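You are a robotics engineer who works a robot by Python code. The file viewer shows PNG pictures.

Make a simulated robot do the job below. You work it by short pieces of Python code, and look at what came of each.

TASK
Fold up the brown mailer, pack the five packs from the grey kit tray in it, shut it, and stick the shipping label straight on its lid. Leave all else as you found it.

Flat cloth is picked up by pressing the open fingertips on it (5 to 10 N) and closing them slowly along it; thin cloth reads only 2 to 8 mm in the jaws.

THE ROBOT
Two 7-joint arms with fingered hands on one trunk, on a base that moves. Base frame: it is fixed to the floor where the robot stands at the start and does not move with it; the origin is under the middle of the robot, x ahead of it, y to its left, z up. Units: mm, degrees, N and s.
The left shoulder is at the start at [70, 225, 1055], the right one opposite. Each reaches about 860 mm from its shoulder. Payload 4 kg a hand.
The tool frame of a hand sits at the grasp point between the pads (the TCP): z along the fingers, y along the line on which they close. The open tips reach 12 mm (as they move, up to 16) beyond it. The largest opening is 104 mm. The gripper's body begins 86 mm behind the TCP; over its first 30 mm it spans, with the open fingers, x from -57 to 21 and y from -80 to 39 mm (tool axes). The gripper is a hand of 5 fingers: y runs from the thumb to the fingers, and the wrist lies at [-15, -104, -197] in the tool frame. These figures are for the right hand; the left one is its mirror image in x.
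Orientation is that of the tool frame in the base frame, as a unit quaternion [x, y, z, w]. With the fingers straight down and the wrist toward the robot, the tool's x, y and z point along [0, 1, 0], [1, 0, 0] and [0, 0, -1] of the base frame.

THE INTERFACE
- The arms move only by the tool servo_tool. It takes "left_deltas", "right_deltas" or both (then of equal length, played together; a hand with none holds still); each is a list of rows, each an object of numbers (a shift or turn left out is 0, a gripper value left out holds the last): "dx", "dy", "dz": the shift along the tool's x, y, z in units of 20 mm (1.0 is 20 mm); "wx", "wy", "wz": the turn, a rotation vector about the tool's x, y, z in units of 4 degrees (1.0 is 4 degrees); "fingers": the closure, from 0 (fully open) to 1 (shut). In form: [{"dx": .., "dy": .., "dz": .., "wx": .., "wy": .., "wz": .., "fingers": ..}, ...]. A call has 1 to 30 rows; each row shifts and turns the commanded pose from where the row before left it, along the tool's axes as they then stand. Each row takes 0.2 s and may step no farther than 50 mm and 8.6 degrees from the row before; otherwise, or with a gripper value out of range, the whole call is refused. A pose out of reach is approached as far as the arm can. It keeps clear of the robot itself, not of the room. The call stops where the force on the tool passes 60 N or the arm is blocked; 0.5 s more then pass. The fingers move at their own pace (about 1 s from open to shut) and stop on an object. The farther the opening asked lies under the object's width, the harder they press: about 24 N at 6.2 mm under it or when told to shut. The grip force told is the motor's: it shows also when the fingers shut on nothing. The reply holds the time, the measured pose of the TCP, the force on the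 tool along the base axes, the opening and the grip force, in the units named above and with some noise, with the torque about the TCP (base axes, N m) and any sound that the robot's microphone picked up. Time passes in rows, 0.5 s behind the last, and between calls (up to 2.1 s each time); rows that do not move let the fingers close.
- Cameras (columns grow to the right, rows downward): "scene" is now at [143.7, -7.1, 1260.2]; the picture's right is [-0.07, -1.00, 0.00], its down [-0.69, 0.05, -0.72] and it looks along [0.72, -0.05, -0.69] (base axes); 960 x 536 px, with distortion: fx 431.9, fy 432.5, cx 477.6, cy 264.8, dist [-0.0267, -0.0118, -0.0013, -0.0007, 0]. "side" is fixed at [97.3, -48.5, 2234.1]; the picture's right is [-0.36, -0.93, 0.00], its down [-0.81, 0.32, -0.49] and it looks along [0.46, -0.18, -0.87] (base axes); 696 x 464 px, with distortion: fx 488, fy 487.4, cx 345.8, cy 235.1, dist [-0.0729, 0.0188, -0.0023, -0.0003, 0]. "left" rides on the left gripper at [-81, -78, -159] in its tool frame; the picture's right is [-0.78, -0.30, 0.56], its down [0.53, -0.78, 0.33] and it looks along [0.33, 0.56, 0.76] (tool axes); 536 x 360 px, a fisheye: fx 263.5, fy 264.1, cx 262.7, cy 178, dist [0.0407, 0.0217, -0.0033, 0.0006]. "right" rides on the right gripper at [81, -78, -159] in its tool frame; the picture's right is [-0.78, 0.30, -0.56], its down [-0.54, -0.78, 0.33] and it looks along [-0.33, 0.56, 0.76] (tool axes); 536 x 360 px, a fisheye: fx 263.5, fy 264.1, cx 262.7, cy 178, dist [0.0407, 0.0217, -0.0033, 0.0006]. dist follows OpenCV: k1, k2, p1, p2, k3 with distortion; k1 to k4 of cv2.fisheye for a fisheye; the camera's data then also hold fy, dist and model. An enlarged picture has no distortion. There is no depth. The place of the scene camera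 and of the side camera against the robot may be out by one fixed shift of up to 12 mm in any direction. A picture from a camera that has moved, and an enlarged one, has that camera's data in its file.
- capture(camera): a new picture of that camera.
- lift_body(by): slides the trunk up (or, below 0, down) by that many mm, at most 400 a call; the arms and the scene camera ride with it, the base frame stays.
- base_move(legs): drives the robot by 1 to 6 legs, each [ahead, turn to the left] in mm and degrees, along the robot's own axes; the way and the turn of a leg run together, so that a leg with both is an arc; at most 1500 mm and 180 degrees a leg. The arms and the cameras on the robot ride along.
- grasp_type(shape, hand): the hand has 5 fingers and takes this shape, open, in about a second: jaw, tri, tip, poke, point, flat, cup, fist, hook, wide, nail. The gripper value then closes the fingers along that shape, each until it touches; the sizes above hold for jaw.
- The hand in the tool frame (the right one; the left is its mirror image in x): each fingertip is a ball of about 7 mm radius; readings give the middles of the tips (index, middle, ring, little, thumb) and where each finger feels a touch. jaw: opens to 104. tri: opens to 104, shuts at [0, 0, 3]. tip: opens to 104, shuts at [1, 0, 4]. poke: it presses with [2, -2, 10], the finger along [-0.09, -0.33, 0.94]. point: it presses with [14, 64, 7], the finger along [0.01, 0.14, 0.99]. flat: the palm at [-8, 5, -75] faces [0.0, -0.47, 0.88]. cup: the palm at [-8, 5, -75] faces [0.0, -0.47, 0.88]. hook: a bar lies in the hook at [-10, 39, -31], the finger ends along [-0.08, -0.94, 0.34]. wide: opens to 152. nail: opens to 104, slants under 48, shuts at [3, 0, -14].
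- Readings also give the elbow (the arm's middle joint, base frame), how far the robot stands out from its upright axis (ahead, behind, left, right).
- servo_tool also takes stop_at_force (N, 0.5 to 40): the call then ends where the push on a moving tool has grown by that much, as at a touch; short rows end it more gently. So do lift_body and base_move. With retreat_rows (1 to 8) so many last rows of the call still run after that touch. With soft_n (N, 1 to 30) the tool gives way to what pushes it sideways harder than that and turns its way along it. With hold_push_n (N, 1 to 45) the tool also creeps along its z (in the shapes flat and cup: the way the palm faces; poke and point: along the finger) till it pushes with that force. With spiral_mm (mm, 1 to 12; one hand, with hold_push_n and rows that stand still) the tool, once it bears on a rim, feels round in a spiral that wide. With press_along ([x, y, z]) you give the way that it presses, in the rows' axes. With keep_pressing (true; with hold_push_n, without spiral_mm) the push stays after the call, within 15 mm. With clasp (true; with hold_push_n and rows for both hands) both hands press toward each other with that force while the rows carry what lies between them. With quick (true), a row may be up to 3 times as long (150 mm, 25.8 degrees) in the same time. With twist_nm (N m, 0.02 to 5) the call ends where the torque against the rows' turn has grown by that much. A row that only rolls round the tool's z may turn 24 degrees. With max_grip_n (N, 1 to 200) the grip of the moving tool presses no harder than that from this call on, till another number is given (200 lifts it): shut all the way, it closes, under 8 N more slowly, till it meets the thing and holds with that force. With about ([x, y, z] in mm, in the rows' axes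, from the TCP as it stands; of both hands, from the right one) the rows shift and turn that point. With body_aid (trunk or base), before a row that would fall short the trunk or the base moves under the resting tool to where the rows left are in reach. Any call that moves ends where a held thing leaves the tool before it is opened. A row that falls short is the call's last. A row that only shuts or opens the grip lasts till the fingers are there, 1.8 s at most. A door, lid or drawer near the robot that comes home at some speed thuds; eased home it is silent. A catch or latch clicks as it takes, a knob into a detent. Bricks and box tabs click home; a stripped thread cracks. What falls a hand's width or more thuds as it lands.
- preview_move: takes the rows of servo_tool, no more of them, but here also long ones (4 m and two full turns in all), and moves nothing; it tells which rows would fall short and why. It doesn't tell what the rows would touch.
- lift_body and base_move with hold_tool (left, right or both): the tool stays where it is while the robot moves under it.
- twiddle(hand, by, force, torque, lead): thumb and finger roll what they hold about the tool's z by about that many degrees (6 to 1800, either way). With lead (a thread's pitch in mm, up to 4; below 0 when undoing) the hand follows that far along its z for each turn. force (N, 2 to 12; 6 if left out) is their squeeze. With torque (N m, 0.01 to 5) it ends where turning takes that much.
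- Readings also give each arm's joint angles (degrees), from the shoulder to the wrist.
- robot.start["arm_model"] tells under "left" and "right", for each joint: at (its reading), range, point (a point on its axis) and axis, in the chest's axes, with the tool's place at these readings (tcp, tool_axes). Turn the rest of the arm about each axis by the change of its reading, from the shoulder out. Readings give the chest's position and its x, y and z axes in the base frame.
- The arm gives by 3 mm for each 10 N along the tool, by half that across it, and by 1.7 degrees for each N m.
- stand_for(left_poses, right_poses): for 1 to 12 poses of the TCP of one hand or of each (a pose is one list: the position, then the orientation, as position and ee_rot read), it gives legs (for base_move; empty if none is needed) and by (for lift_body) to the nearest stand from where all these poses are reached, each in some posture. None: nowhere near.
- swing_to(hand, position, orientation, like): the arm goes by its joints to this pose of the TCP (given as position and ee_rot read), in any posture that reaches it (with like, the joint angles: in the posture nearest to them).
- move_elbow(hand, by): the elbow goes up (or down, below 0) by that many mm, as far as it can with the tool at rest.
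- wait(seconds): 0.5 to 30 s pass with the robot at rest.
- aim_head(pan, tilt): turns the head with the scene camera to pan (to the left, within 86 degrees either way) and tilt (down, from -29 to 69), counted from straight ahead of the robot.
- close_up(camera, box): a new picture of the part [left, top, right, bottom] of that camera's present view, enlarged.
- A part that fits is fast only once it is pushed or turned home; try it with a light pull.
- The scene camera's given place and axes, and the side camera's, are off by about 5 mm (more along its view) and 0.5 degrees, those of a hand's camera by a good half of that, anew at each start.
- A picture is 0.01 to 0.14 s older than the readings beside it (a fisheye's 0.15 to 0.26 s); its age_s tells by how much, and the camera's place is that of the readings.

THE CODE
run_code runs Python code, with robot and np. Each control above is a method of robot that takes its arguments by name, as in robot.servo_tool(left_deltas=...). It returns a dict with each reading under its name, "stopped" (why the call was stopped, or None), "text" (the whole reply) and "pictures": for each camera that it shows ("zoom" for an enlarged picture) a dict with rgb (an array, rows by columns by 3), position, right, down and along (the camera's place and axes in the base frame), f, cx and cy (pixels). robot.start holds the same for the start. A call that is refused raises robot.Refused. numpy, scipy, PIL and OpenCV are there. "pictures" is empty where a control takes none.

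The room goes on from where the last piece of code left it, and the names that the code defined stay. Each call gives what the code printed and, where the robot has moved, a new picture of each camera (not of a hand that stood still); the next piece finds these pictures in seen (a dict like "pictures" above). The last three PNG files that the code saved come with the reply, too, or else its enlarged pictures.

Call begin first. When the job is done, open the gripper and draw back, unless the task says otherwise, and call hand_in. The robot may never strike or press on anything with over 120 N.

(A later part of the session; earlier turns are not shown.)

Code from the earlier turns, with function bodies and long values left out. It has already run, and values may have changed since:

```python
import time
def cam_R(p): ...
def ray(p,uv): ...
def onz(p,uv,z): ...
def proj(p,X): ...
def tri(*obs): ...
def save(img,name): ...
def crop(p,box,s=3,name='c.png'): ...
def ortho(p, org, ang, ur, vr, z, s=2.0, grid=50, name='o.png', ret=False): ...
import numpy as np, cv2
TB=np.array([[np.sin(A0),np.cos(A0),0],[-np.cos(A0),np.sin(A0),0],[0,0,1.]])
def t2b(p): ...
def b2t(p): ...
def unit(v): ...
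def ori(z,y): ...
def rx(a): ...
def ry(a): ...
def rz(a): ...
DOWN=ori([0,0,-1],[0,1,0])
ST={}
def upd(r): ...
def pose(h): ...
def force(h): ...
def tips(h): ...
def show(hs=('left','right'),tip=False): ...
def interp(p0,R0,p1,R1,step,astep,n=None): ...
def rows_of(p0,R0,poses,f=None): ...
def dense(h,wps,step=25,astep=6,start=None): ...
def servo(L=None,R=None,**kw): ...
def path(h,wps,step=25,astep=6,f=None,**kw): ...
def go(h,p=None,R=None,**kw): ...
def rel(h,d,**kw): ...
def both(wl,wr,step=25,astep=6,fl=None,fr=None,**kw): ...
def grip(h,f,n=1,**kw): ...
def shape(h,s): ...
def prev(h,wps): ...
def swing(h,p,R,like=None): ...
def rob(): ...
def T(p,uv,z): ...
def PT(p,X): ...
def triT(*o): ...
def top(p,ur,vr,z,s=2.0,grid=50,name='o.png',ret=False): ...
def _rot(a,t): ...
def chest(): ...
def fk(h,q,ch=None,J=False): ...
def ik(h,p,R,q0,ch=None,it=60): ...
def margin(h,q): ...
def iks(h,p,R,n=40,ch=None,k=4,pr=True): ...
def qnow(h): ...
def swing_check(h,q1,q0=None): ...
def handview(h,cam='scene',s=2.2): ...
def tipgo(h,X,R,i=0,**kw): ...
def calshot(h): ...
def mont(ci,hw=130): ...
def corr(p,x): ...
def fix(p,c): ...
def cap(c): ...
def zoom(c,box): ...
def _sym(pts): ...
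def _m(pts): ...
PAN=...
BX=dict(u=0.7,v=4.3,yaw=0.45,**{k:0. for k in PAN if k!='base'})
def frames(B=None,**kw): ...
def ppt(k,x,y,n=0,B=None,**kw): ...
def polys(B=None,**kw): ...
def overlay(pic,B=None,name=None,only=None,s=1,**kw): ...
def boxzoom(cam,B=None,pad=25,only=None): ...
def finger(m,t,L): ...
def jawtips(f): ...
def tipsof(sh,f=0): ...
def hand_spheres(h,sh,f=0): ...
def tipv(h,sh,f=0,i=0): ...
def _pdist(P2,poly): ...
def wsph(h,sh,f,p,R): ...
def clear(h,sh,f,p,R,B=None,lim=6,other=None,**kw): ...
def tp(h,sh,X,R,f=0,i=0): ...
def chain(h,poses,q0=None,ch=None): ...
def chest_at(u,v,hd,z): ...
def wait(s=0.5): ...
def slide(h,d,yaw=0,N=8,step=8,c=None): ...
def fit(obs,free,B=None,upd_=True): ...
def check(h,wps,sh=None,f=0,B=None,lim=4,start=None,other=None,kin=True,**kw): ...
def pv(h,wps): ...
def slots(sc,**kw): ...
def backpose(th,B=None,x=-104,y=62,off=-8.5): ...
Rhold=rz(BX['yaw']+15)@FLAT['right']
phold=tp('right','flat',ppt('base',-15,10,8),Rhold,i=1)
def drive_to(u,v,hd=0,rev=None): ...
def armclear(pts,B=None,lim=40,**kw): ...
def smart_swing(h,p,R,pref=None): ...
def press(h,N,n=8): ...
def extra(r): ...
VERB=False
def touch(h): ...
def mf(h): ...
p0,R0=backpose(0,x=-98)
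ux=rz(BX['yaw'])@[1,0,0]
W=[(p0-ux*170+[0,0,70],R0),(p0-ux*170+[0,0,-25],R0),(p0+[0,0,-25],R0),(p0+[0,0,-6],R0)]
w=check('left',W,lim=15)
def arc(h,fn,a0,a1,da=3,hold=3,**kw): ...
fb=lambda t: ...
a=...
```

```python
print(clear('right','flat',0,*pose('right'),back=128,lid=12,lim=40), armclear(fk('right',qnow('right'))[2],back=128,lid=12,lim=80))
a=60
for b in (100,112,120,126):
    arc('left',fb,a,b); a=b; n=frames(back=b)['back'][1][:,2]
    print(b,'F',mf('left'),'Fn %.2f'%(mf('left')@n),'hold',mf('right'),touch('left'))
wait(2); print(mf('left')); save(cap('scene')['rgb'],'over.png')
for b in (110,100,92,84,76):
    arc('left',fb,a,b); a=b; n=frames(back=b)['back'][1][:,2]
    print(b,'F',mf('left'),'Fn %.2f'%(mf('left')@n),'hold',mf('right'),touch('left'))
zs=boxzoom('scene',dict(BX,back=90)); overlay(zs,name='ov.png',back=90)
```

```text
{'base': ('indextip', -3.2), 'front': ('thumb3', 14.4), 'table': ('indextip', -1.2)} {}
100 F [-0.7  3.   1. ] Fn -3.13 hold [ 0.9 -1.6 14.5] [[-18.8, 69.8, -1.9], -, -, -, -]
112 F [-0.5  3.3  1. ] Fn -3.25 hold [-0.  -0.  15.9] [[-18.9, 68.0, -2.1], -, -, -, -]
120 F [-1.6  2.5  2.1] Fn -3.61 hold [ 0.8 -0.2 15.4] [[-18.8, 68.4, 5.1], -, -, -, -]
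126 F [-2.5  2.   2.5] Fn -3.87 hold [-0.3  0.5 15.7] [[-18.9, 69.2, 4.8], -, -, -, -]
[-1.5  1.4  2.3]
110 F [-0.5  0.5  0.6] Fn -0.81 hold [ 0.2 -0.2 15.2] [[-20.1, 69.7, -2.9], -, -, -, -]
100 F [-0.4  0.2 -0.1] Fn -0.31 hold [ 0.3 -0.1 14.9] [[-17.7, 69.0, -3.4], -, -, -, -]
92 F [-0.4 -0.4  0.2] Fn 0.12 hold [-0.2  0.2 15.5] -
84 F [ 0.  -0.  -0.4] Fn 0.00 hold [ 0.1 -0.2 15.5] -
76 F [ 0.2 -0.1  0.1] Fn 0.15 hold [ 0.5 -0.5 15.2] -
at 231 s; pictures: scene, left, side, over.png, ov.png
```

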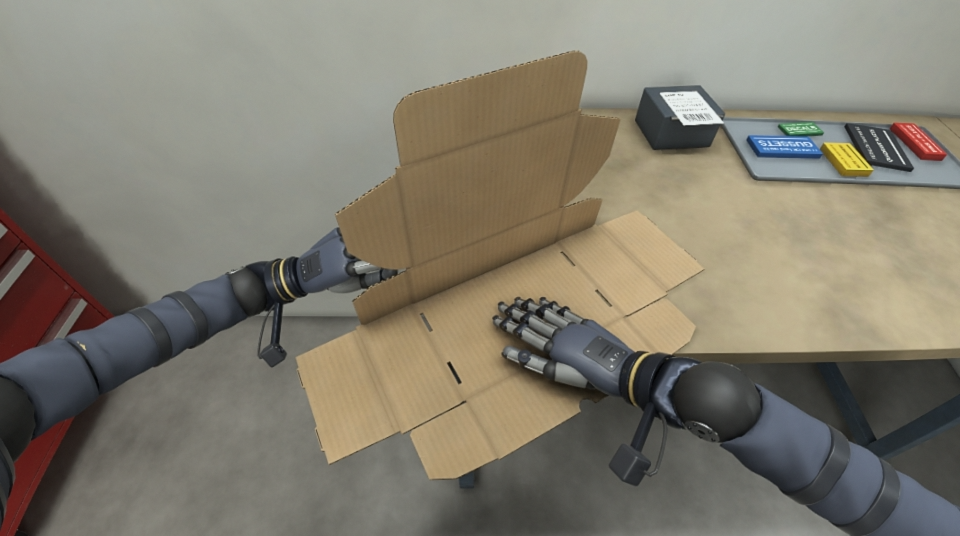

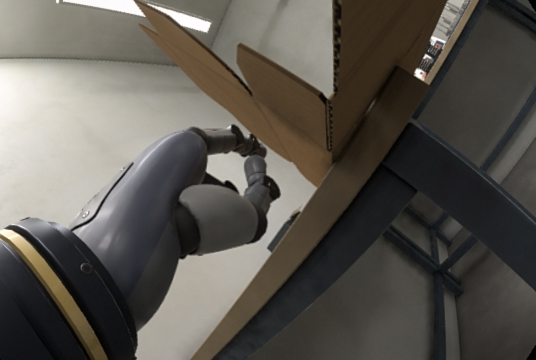

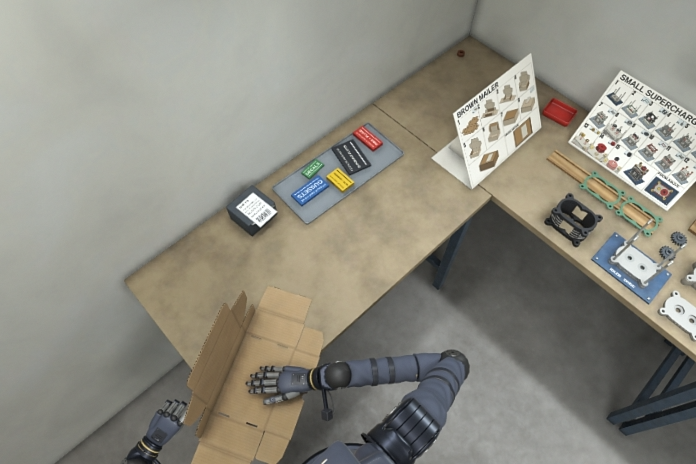

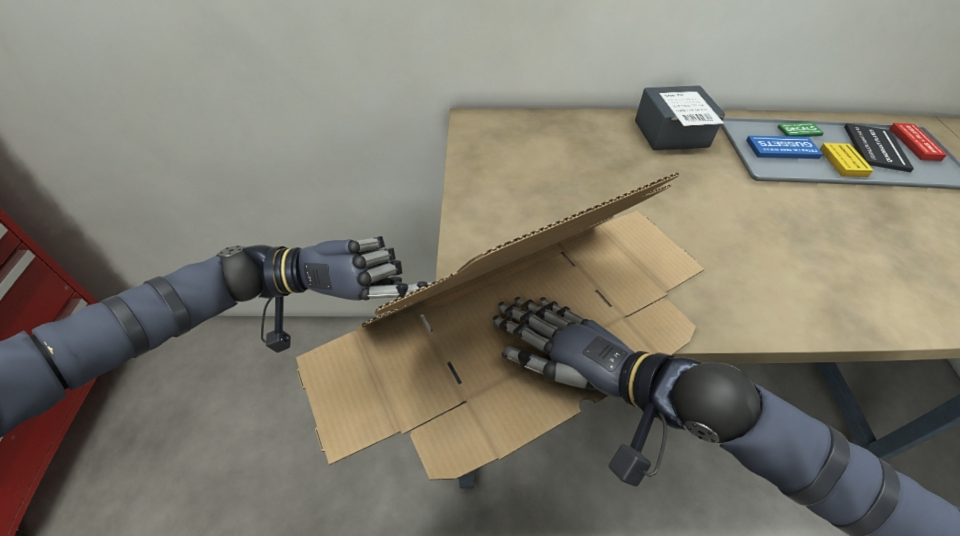

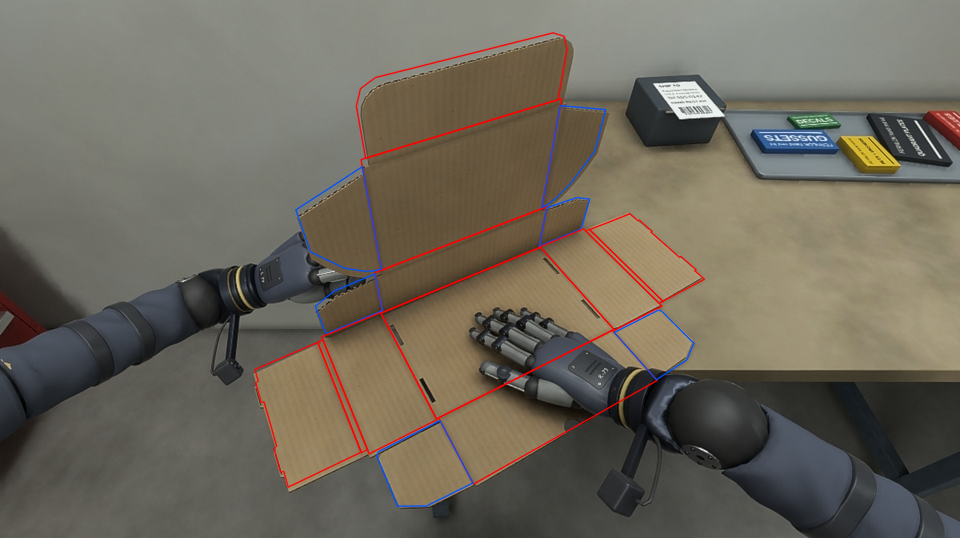

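```python
BX['back']=91
za=boxzoom('scene'); wait(30); zb=boxzoom('scene'); zc=boxzoom('side',only=['base','back','lid','tuck','dL','dR','eBL','eBR'])
save(np.dstack([cv2.cvtColor(za['rgb'],cv2.COLOR_RGB2GRAY),cv2.cvtColor(zb['rgb'],cv2.COLOR_RGB2GRAY),cv2.cvtColor(zb['rgb'],cv2.COLOR_RGB2GRAY)]),'diff.png')
overlay(zc,name='ov.png',s=1.5)
```

```text
at 261 s; pictures: scene, side, diff.png, ov.png
```

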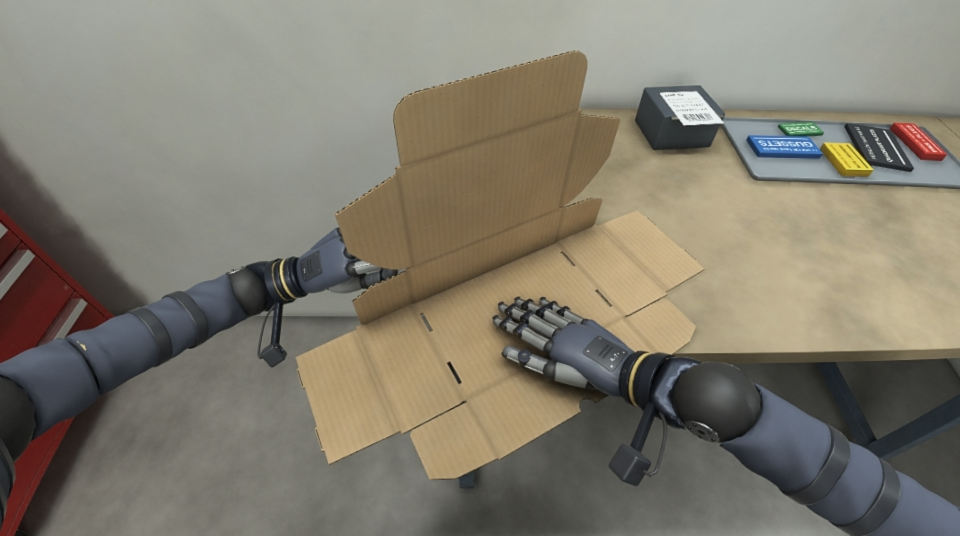

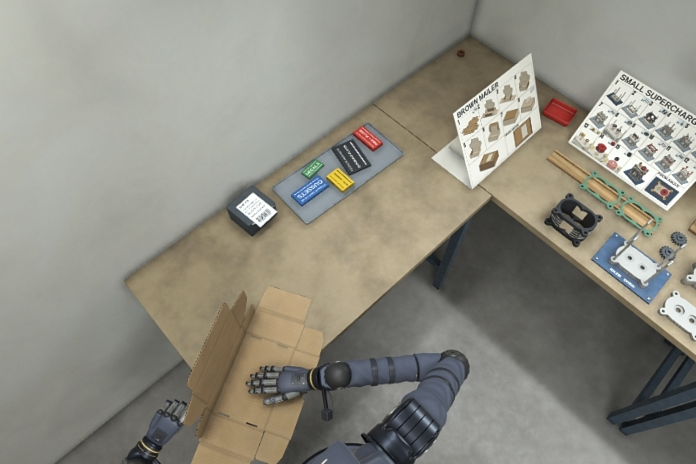

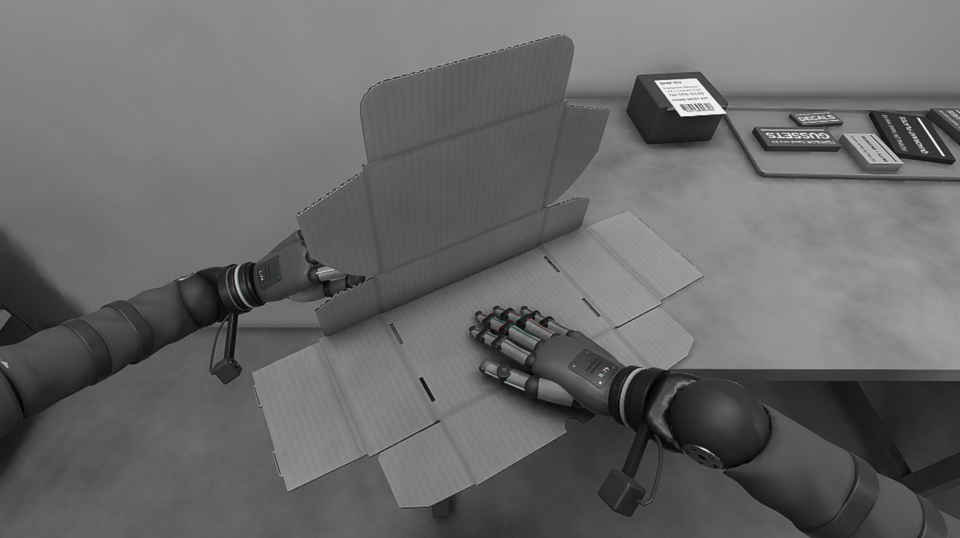

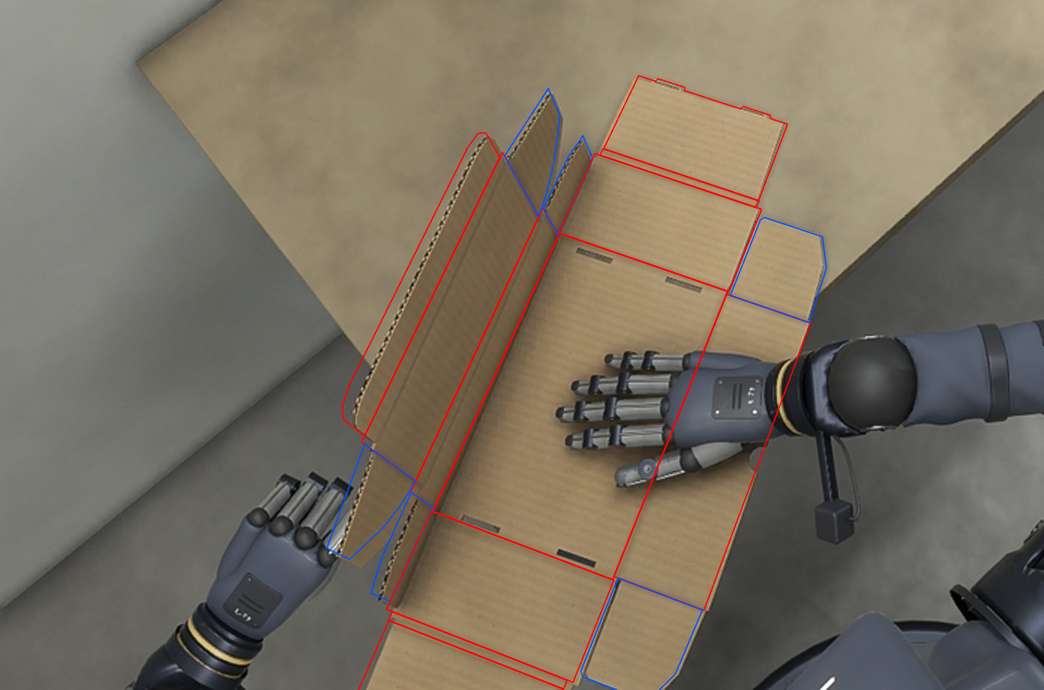

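```python
lib4=r'''
from scipy.ndimage import map_coordinates, gaussian_filter
def _edges():
    E={}
    for k,(par,o,a,poly) in PAN.items():
        pts=[];tg=[]; poly=np.array(poly,float)
        hs=[]
        for c,(p2,o2,a2,pl2) in PAN.items():
            if p2==k: hs.append((np.array(o2,float),_rot((0,0,1),np.radians(a2))[:2,:2],np.array(pl2,float)))
        loops=[poly]
        if k=='base': loops=[np.array([(sx*115.2,sy*26),(sx*119.8,sy*26),(sx*119.8,sy*58),(sx*115.2,sy*58)]) for sx in(-1,1) for sy in(-1,1)]
        for pl in loops:
            for i in range(len(pl)):
                A,B_=pl[i],pl[(i+1)%len(pl)]; L=np.linalg.norm(B_-A)
                if L<3 or (k!='base' and A[1]==0 and B_[1]==0): continue
                for t in np.arange(1.5,L,3 if k!='base' else 1.5)/L:
                    P=A+(B_-A)*t
                    if k!='base' and any(abs(((P-o2)@R2)[1])<0.6 for o2,R2,_ in hs): continue
                    pts.append(P); tg.append((B_-A)/L)
        E[k]=(np.array(pts),np.array(tg))
    return E
EDG=_edges()
def desc(k): return [k]+[d for c,v in PAN.items() if v[0]==k for d in desc(c)]
def robot_spheres():
    C=[];r=[]
    for h in('left','right'):
        sh=ST[h+'_shape']; f=np.clip(1-ST[h+'_opening']/104,0,1) if sh in('jaw','tip','tri') else 0
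        try: c,rr,_=wsph(h,sh,round(f,1),*pose(h))
        except KeyError: c,rr,_=wsph(h,'jaw',0.5,*pose(h))
        C.append(c);r.append(rr+5); pts=fk(h,qnow(h))[2]; s=np.linspace(0,1,12)
        C.append(np.r_[pts[5]+np.outer(s,pts[3]-pts[5]),pts[3]+np.outer(s,pts[1]-pts[3])]); r.append(np.full(24,58.))
    return np.vstack(C),np.concatenate(r)
def visible(o,X,F,own,RS):
    d=X-o; vis=np.ones(len(X),bool)
    for k,(p,R) in F.items():
        if k==own: continue
        ol=(o-p)@R; dl=d@R; t=-ol[2]/np.where(np.abs(dl[:,2])<1e-9,1e-9,dl[:,2]); m=(t>0)&(t<0.994)
        if m.any(): vis[np.where(m)[0][_pdist(ol[:2]+dl[m,:2]*t[m,None],PAN[k][3])<0.5]]=False
    C,r=RS; L=np.linalg.norm(d,axis=1); u=d/L[:,None]; t=np.clip(u@(C-o).T,0,L[:,None]); D2=((C-o)**2).sum(1)[None]-2*t*(u@(C-o).T)+t*t
    return vis&(D2>r[None]**2).all(1)
def pproj(p,X):
    if 'dist' in p: return PT(p,X)
    c=(t2b(X)-p['position'])@cam_R(p).T; return np.c_[p['f']*c[:,0]/c[:,2]+p['cx'],p['f']*c[:,1]/c[:,2]+p['cy']]
def prep(p):
    if 'lab' not in p:
        lab=cv2.cvtColor(p['rgb'],cv2.COLOR_RGB2LAB).astype(np.float32); lab[...,1:]*=2.5
        p['lab']=cv2.GaussianBlur(lab,(0,0),1.2); p['RS']=robot_spheres()
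    return p
def escore(pics,B,panels):
    F=frames(B); tot=0
    for p in pics:
        o=b2t(p['position']); H,W=p['rgb'].shape[:2]
        for k in panels:
            pts,tg=EDG[k]; P,R=F[k]; X=P+pts@R[:,:2].T+(R[:,2] if k=='base' else 0); v=visible(o,X,F,k,p['RS'])
            if not v.any(): continue
            uv=pproj(p,X[v]); t=pproj(p,X[v]+tg[v]@R[:,:2].T)-uv; tl=np.linalg.norm(t,axis=1); n=np.c_[t[:,1],-t[:,0]]/np.maximum(tl,1e-6)[:,None]
            ok=(uv>4).all(1)&(uv[:,0]<W-5)&(uv[:,1]<H-5)
            if not ok.any(): continue
            def sm(q): q=q.astype(np.float32); return cv2.remap(p['lab'],q[:,0][None],q[:,1][None],cv2.INTER_LINEAR)[0]
            g=np.linalg.norm(sm(uv[ok]+1.8*n[ok])-sm(uv[ok]-1.8*n[ok]),axis=1); tot+=(np.minimum(g,35)-5).sum()
    return tot
def look(only=None,pad=25): return [prep(boxzoom(c,pad=pad,only=only)) for c in('scene','side')]
def efit(pics,spec,rounds=2,posepan=None):
    # spec: {param: half range}
    for rd in range(rounds):
        for k,hr in spec.items():
            if k=='pose':
                pn=posepan or [q for q in PAN if q not in('lid','tuck','dL','dR','sL','sR')]
                from scipy.optimize import minimize
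                f=lambda x:-escore(pics,dict(BX,u=x[0],v=x[1],yaw=x[2]/2),pn)
                x0=np.array([BX['u'],BX['v'],BX['yaw']*2]); rs=np.random.RandomState(rd)
                cands=[x0]+[x0+rs.uniform(-1,1,3)*hr/(1+2*rd) for _ in range(60 if rd==0 else 10)]
                cands.sort(key=f); best=min((minimize(f,c,method='Nelder-Mead',options=dict(initial_simplex=np.r_[[c],c+np.eye(3)*1.5],xatol=.15,fatol=5,maxfev=60)) for c in cands[:3 if rd==0 else 1]),key=lambda s:s.fun)
                BX.update(u=round(best.x[0],1),v=round(best.x[1],1),yaw=round(best.x[2]/2,2))
            else:
                h=hr if rd==0 else min(hr,3); g=BX[k]+np.arange(-h,h+.01,0.5 if h<=8 else 1.0)
                pn=[k] if k not in('lid','sL','sR') else ([k,'dL','dR'] if k=='lid' else [k,'i'+k[1]])
                if k in('back','front'): pn=[k]+[c for c in desc(k) if c[0]=='e']
                BX[k]=float(g[np.argmax([escore(pics,dict(BX,**{k:a}),pn) for a in g])])
    print({k:round(float(v),1) for k,v in BX.items() if v!=0})
def ov2(pics,name='ov.png',**kw):
    a,b=[overlay(p,**kw) for p in pics[:2]]; s=a.shape[0]/b.shape[0]; b=cv2.resize(b,(int(b.shape[1]*s),a.shape[0]),interpolation=cv2.INTER_AREA); save(np.hstack([a,b]),name)
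'''
open('lib4.py','w').write(lib4); exec(lib4)
t0=time.time(); pics=look(); efit(pics,{'pose':5,'back':5,'eBL':6,'eBR':6,'lid':6,'tuck':8,'dL':8,'dR':8,'front':5,'oL':5,'iL':6}); print(time.time()-t0); ov2(pics)
```

```text
Traceback (most recent call last):
  File "code39", line 86, in <module>
    t0=time.time(); pics=look(); efit(pics,{'pose':5,'back':5,'eBL':6,'eBR':6,'lid':6,'tuck':8,'dL':8,'dR':8,'front':5,'oL':5,'iL':6}); print(time.time()-t0); ov2(pics)
                                 ~~~~^^^^^^^^^^^^^^^^^^^^^^^^^^^^^^^^^^^^^^^^^^^^^^^^^^^^^^^^^^^^^^^^^^^^^^^^^^^^^^^^^^^^^^^^^^^^^^^^^
ValueError: matmul: Input operand 1 has a mismatch in its core dimension 0, with gufunc signature (n?,k),(k,m?)->(n?,m?) (size 2 is different from 0)
at 261 s; pictures: 245_zoom.png, 247_zoom.png
```

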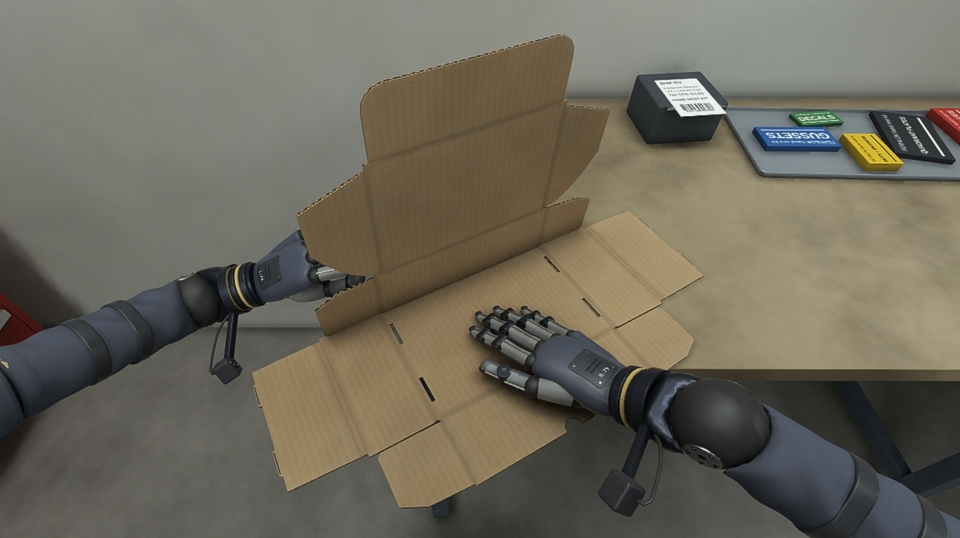

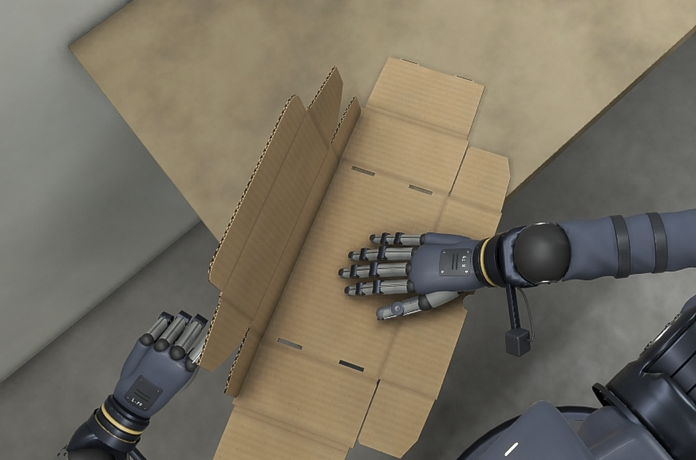

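```python
EDG={k:(a.reshape(-1,2),b.reshape(-1,2)) for k,(a,b) in EDG.items()}
t0=time.time(); efit(pics,{'pose':5,'back':5,'eBL':6,'eBR':6,'lid':6,'tuck':8,'dL':8,'dR':8,'front':5,'oL':5,'iL':6}); print(time.time()-t0); ov2(pics)
```

```text
{'u': -150.9, 'v': -36.2, 'yaw': 29.1, 'back': 92.5, 'front': 1.5, 'eBL': 1.0, 'eBR': 3.0, 'lid': -0.5, 'dL': 1.5, 'dR': 3.0, 'oL': 4.5, 'iL': -9.0}
8.432499408721924
at 261 s; pictures: ov.png
```

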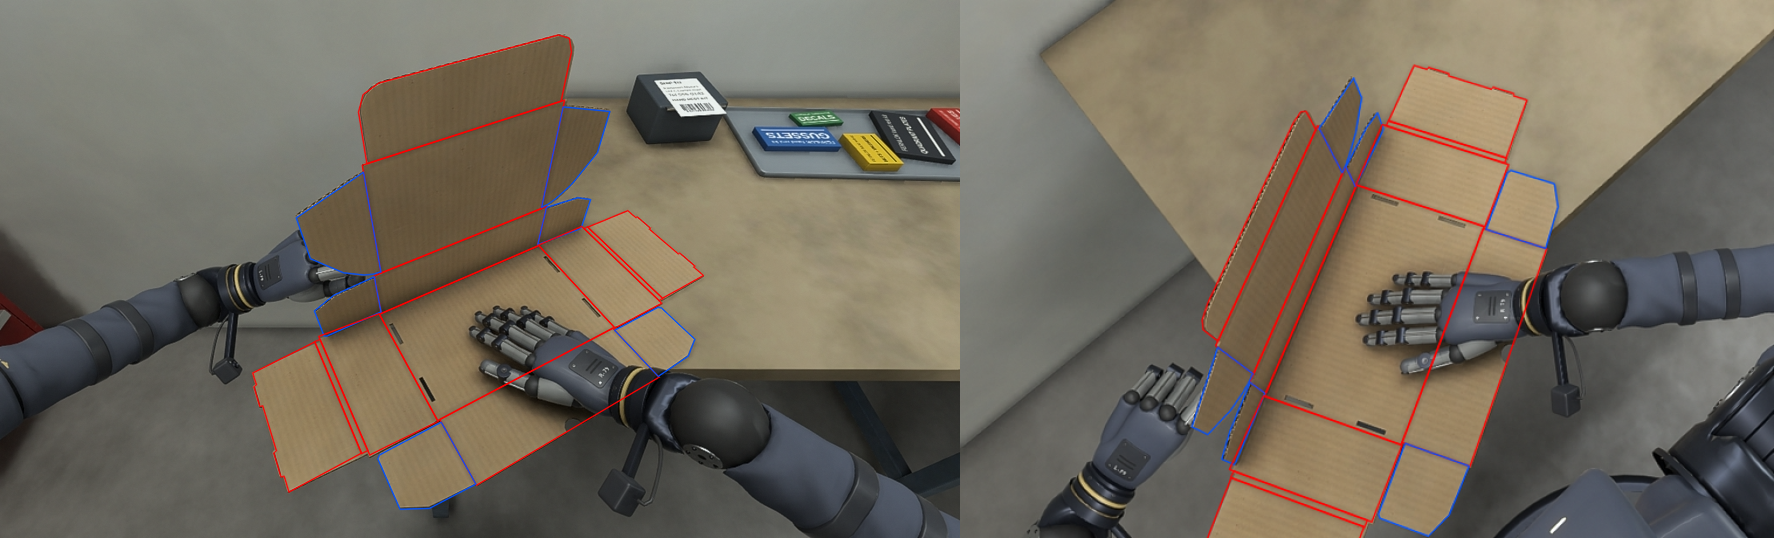

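```python
BX.update(oL=0,iL=0,front=0)
def bw(x,y,z): return np.array([BX['u'],BX['v'],0])+rz(BX['yaw'])@np.array([x,y,z],float)
def wb(X): return (np.array(X,float)-[BX['u'],BX['v'],0])@rz(BX['yaw'])
def bo(yaw,pitch,roll=0): return rz(BX['yaw']+yaw)@rx(pitch)@ry(roll)@DOWN
def other(h):
    o='left' if h=='right' else 'right'; sh=ST[o+'_shape']; return (o,sh,round(float(np.clip(1-ST[o+'_opening']/104,0,1)),1) if sh in('jaw','tip','tri') else 0,*pose(o))
def P_(h,X,R,sh='point',f=0,i=0): return tp(h,sh,X,R,f,i),R
def safe(h,W,f=0,tol=2,sh=None,allow=(),step=25,astep=6,B=None,**kw):
    w=check(h,W,sh=sh,f=f,lim=8,other=other(h),B=B); ok=pv(h,W)
    bad={k:v for k,v in w.items() if k not in allow and v[1]<(tol if k!='other' else 12)}
    assert ok and not bad,bad
    return path(h,W,step=step,astep=astep,**kw)
Rq=bo(-55,25)
fq=lambda t:P_('left',ppt('back',-85,60,9,back=t),Rq)
p,R=pose('left'); X0=wb(tips('left')[0]); print(X0)
W=[P_('left',bw(-235,125,70),R),P_('left',bw(-235,40,90),bo(-70,35)),P_('left',bw(-85,45,65),Rq),fq(97)]
safe('left',W)
a=97
for b in (85,75,66,60):
    arc('left',fq,a,b); a=b; n=frames(back=b)['back'][1][:,2]
    print(b,'Fn %.2f'%(mf('left')@n),'hold',mf('right'),touch('left'))
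arc('left',fq,a,100)
pics=look(); BX['back']=88; efit(pics,{'back':8,'lid':4},rounds=1); ov2(pics)
```

```text
[-95.5 106.7  55. ]
check left 47 {'eBL': ('little1', -2.3, 46), 'back': ('indextip', 5.7, 46)} ik err 68 margin 0
  preview: left hand would fall short: row 6, 7, 8 (row 6: joint 4 at its end (1 is at the shoulder); short by 32.0 mm and 4.0 degrees; another posture of the arm reaches the last pose; with body_aid the robot looks for a place from which the rows are in reach)
Traceback (most recent call last):
  File "code41", line 18, in <module>
    safe('left',W)
    ~~~~^^^^^^^^^^
  File "code41", line 12, in safe
    assert ok and not bad,bad
           ^^^^^^^^^^^^^^
AssertionError: {'eBL': ('little1', -2.3, 46)}
at 261 s; pictures: scene, side
```

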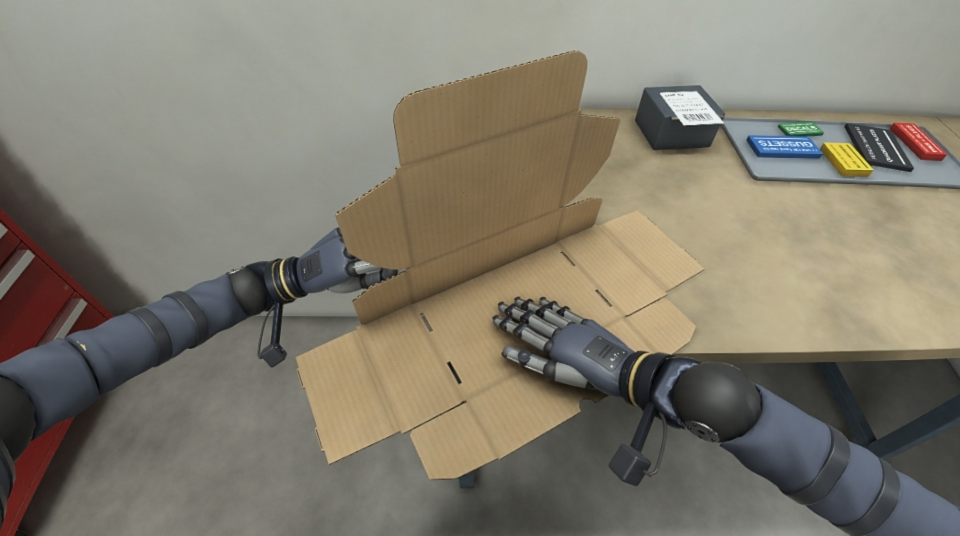

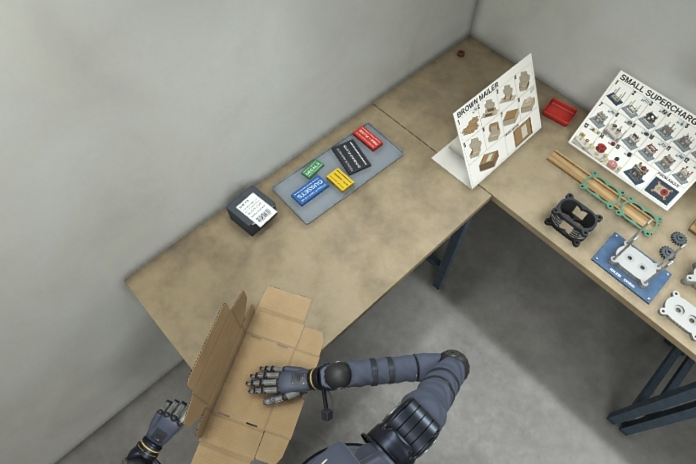

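```python
p,R=pose('left')
safe('left',[P_('left',bw(-250,135,70),R),P_('left',[-470,60,140],rz(-50)@rx(50)@DOWN)])
rel('right',[0,0,25],step=6); rel('right',[30,10,60]); shape('right','jaw'); wait(); show()
Xp=ppt('front',-45,56); Xp[2]=3; print(Xp)
Rg=rz(62)@rx(90)@DOWN
W=[([-20,-150,90],rz(65)@rx(45)@DOWN),(Xp+[35,-62,20],rz(65)@rx(70)@DOWN),(Xp+[30,-55,0],Rg),(Xp,Rg)]
check('right',W,lim=8); pv('right',W)
```

```text
check left 26 {} ik err 0 margin 34
  preview: every row is in reach
L p [-509.6   47.1   87.7] z [ 59  49 -64] y [49 41 77] F [ 0.  -0.5  0.8] open 96.0 grip 0.1 point q [ 46  77 -69  92  13  38  59] elb [-743 -362  253]
R p [ -83.  -103.4   29.5] z [-25  14 -96] y [-66  70  28] F [ 0.2 -0.2  0.1] open 96.4 grip 0.0 jaw q [ 14  57 -33 137  48 -51  17] elb [ 292 -375  127]
[ -45.4 -133.1    3. ]
check right 31 {'front': ('thumbtip', 4.6, 0)} ik err 0 margin 4
  preview: every row is in reach
at 269 s; pictures: scene, right, left, side
```

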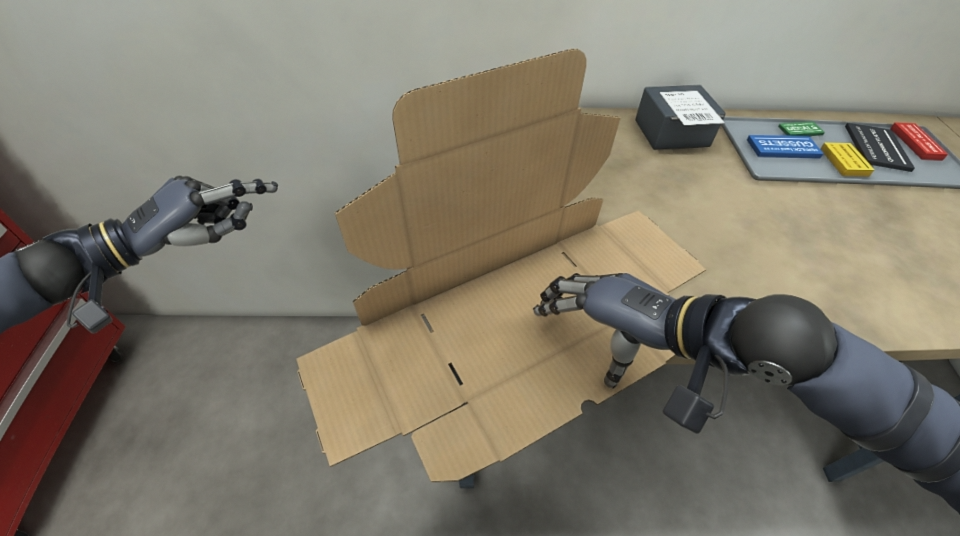

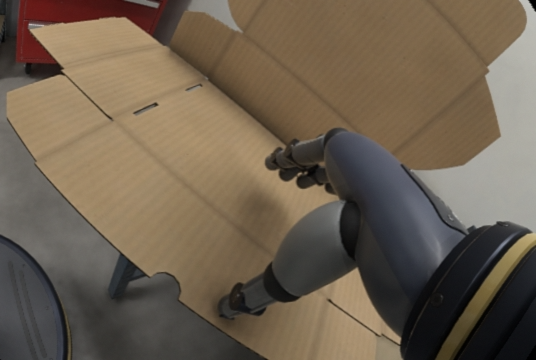

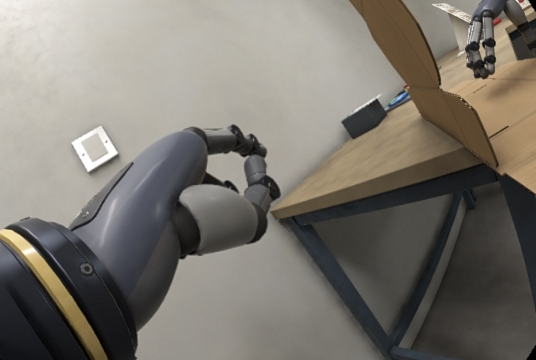

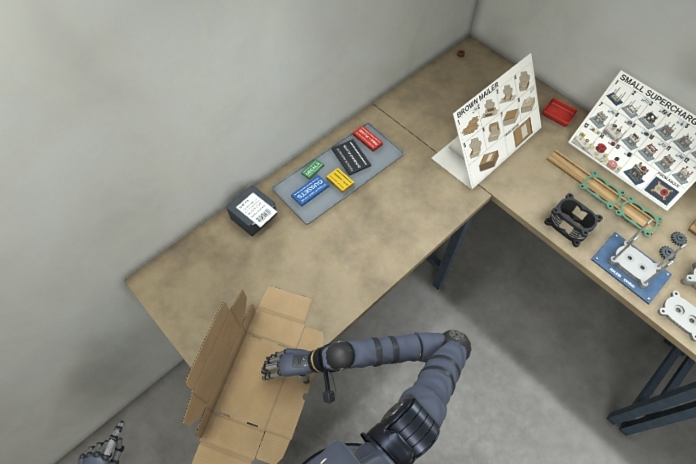

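```python
path('right',W); go('right',Xp,Rg)
def close(h,**kw): return servo(**{h[0].upper():[{'fingers':f} for f in (0.3,0.55,0.7,0.8,0.88,0.94,1.0) if f>1-ST[h+'_opening']/104]+[{}]*3},**kw)
close('right'); show('right'); print(touch('right'))
p,R=pose('right')
W=[(p+[45,-5,1],rz(-30)@R),(p+[80,-10,1],rz(-30)@R)]; assert pv('right',W)
path('right',W,step=5,astep=1.5); show('right')
d=pose('right')[0]-p; c=p+d+rz(-29)@(bw(0,0,0)-p); BX.update(u=c[0],v=c[1],yaw=0)
pics=look(); efit(pics,{'pose':14}); ov2(pics)
```

```text
R p [ -44.1 -133.3    4.3] z [-88  47   0] y [  0   0 100] F [ 0.3  0.2 -0.7] open 3.9 grip 23.7 jaw q [ -16   11    9   91  144  -83 -112] elb [  84 -504  -10]
[[9.5, 2.8, 2.8], [-11.2, 1.5, 2.5], [-27.2, 2.1, 0.1], [-42.0, 1.4, -11.6], [1.6, -0.9, 1.8]]
  preview: every row is in reach
R p [  35.2 -143.4    4.3] z [-53  85   0] y [  0   0 100] F [0.6 0.7 0.4] open 3.7 grip 23.9 jaw q [ -28    3   20   98  151  -73 -128] elb [  46 -575    7]
{'u': -34.4, 'v': -17.3, 'yaw': 10.6, 'back': 92.5, 'eBL': 1.0, 'eBR': 3.0, 'lid': -0.5, 'dL': 1.5, 'dR': 3.0}
at 288 s; pictures: scene, right, side, ov.png
```

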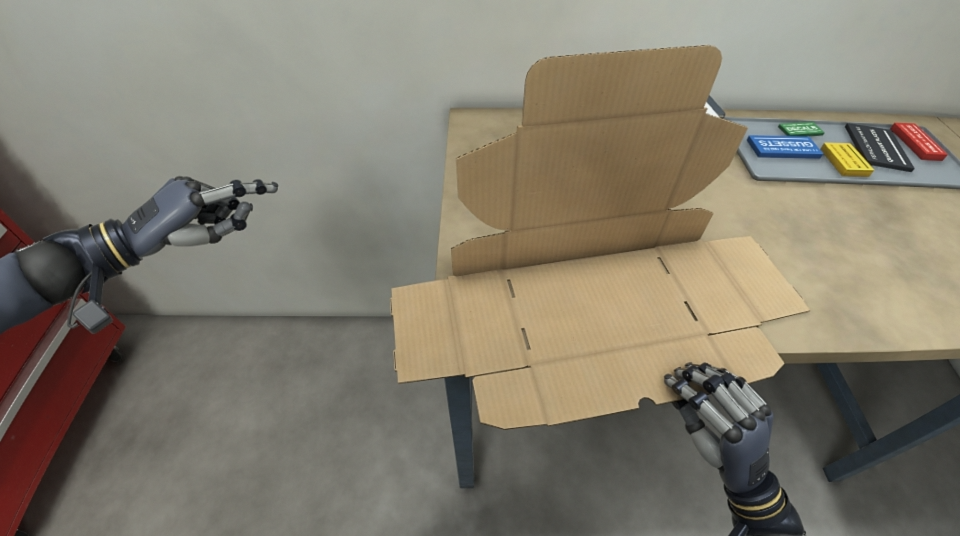

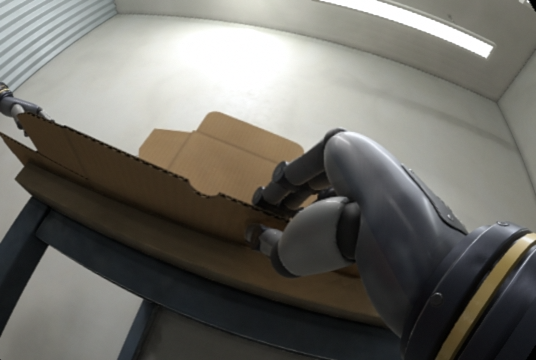

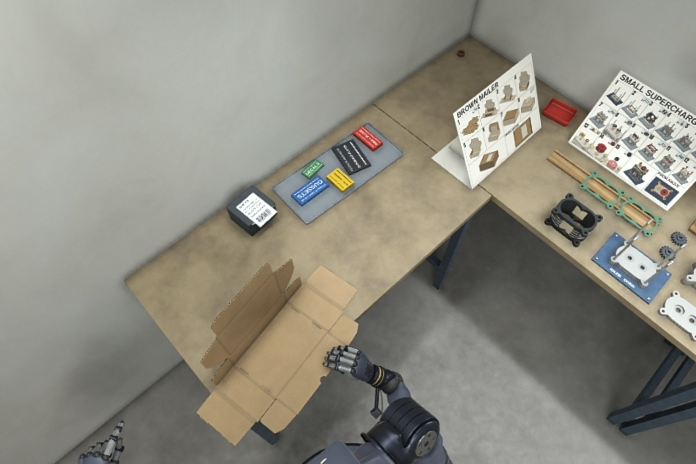

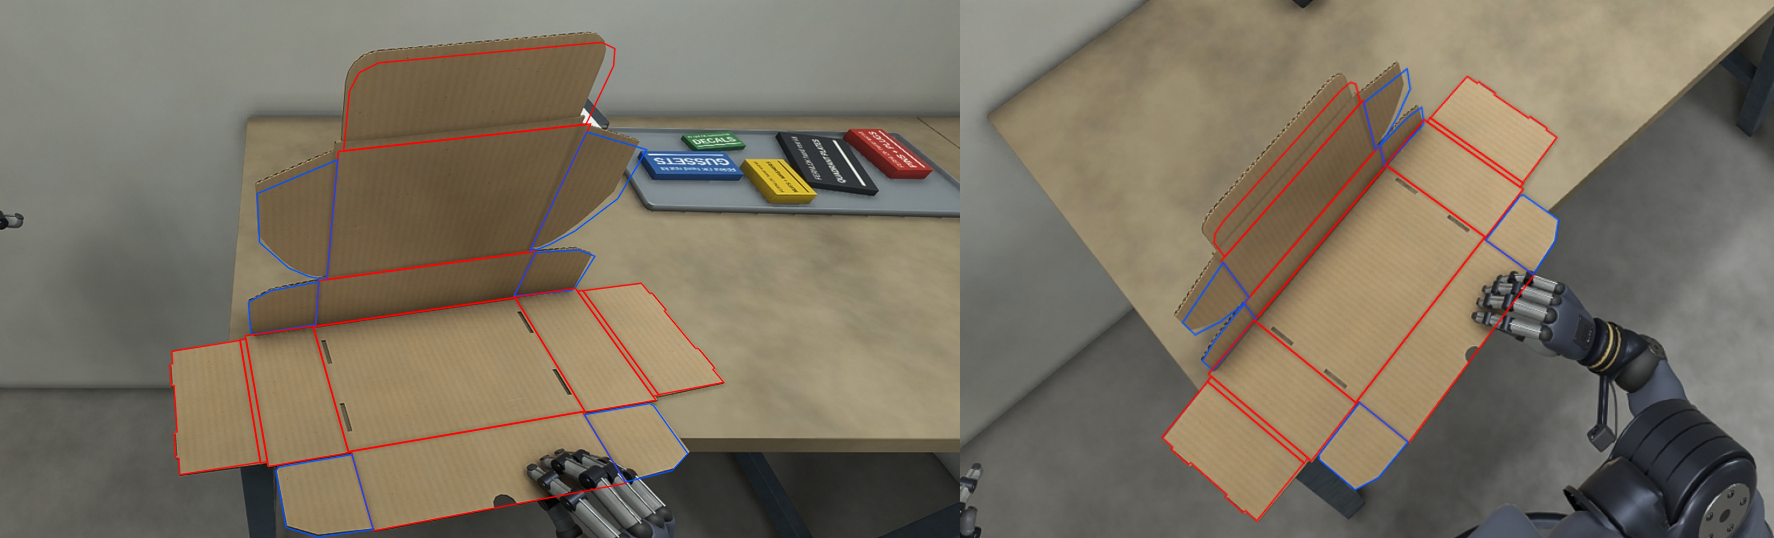

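```python
p,R=pose('right')
W=[(p+[0,-43,0],rz(-11)@R)]; assert pv('right',W)
path('right',W,step=3,astep=1); show('right')
d=pose('right')[0]-p; c=p+d+rz(-10.6)@(bw(0,0,0)-p); BX.update(u=c[0],v=c[1],yaw=0,back=89)
pics=look(); efit(pics,{'pose':6,'back':5,'lid':4}); ov2(pics)
```

```text
preview: every row is in reach
R p [  34.5 -185.9    2.7] z [-36  93   0] y [  0  -1 100] F [-0.6  0.   1.3] open 3.5 grip 24.3 jaw q [ -38   -1   18  104  158  -71 -141] elb [  23 -627   37]
{'u': -9.9, 'v': -50.4, 'yaw': -0.3, 'back': 89.0, 'eBL': 1.0, 'eBR': 3.0, 'lid': -0.5, 'dL': 1.5, 'dR': 3.0}
at 291 s; pictures: scene, right, side, ov.png
```

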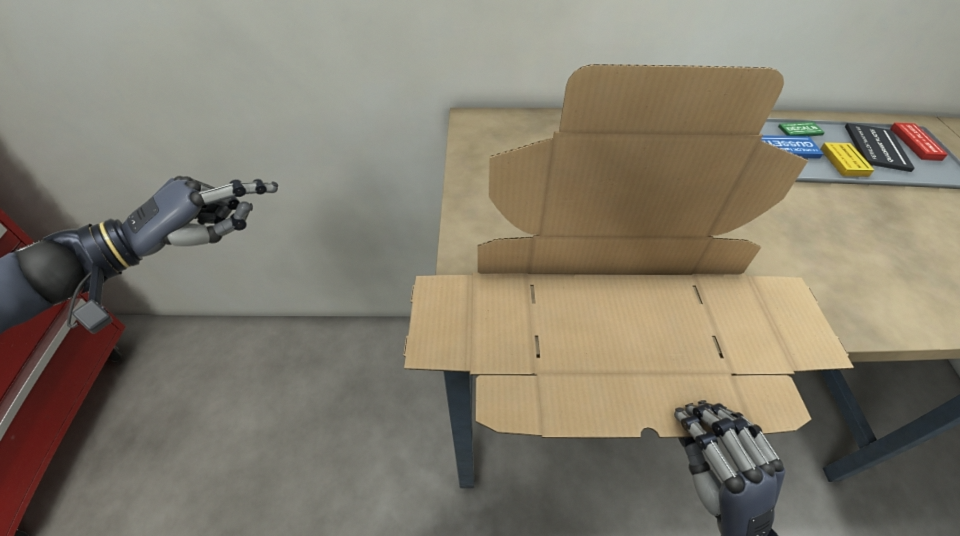

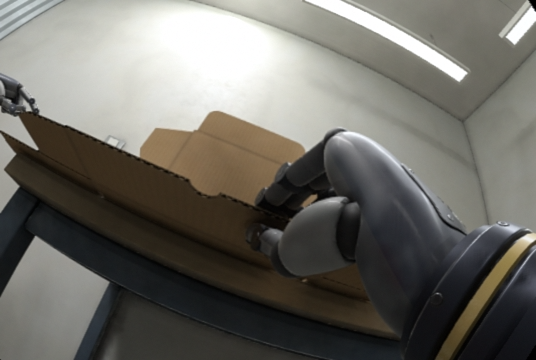

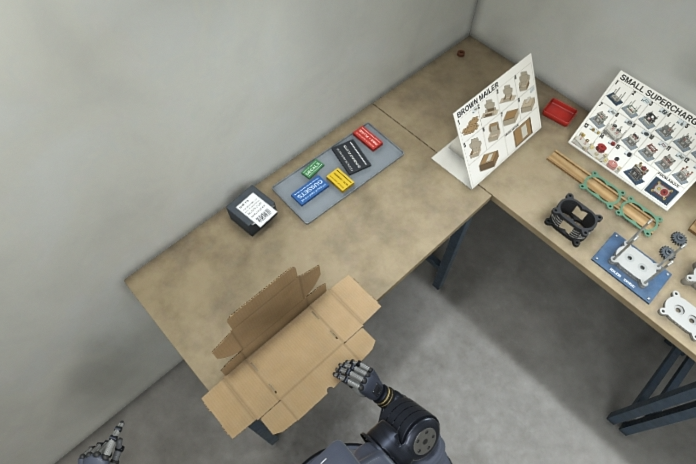

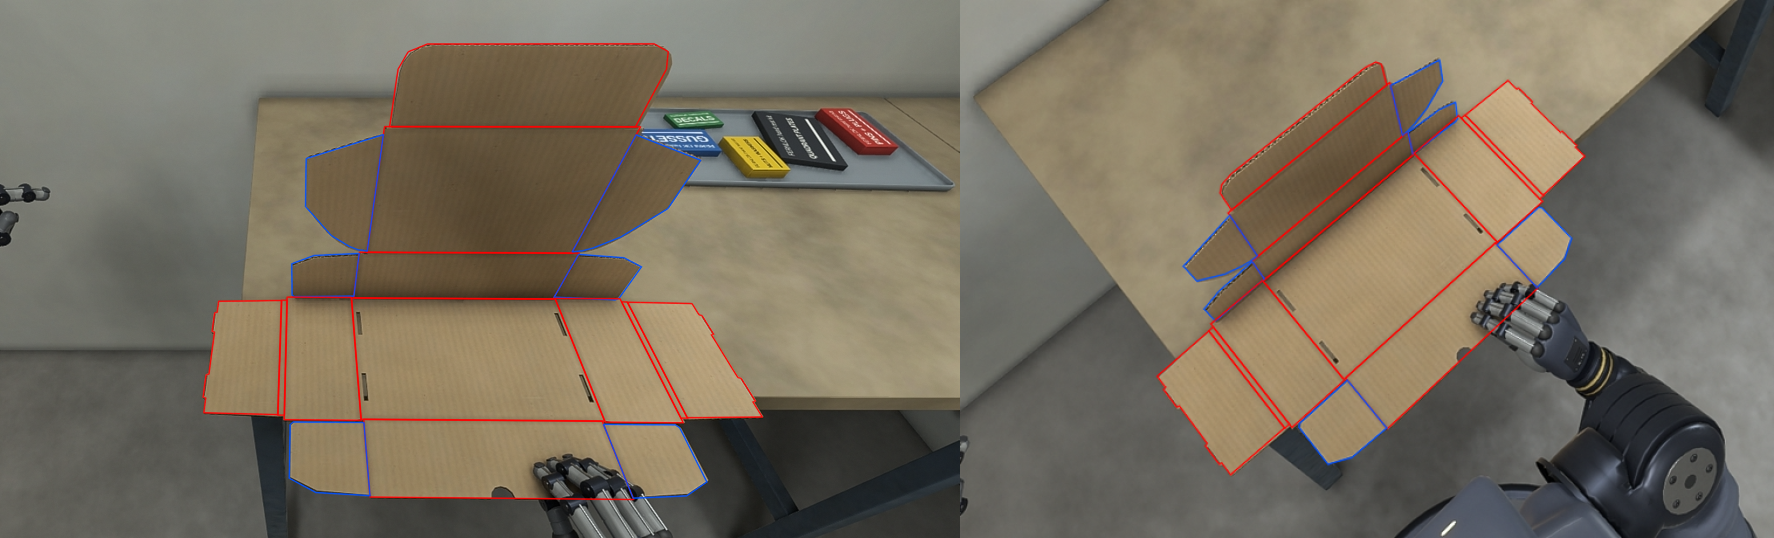

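```python
servo(R=[{'fingers':f} for f in (0.9,0.75,0.6,0.45,0.4)]+[{}]*2)
p,R=pose('right')
safe('right',[(p+[45,-45,0],rz(25)@R),([110,-235,45],rz(70)@rx(75)@DOWN)],f=0.4)
r=upd(robot.lift_body(by=110)); extra(r); show()
r=upd(robot.base_move(legs=[[0,64]])); extra(r); print(r['stopped'],rob())
upd(robot.aim_head(pan=86,tilt=45)); save(cap('scene')['rgb'],'behind.png'); upd(robot.aim_head(pan=0,tilt=50))
```

```text
check right 13 {} ik err 0 margin 1
  preview: every row is in reach
L p [-509.9   47.5  195.4] z [ 59  49 -65] y [49 42 76] F [-0.7  0.3  0.2] open 96.0 grip 0.0 point q [ 48  77 -71  92  14  38  58] elb [-747 -364  360]
R p [ 110.2 -234.2  157.7] z [-91  33 -26] y [-25   9  96] F [-0.4 -0.2 -0.3] open 61.1 grip 0.0 jaw q [-33  30  30  98 151 -95 -97] elb [ 199 -572  172]
None [-200.5 -506.9   62.1]
at 315 s; pictures: scene, right, left, side, behind.png
```

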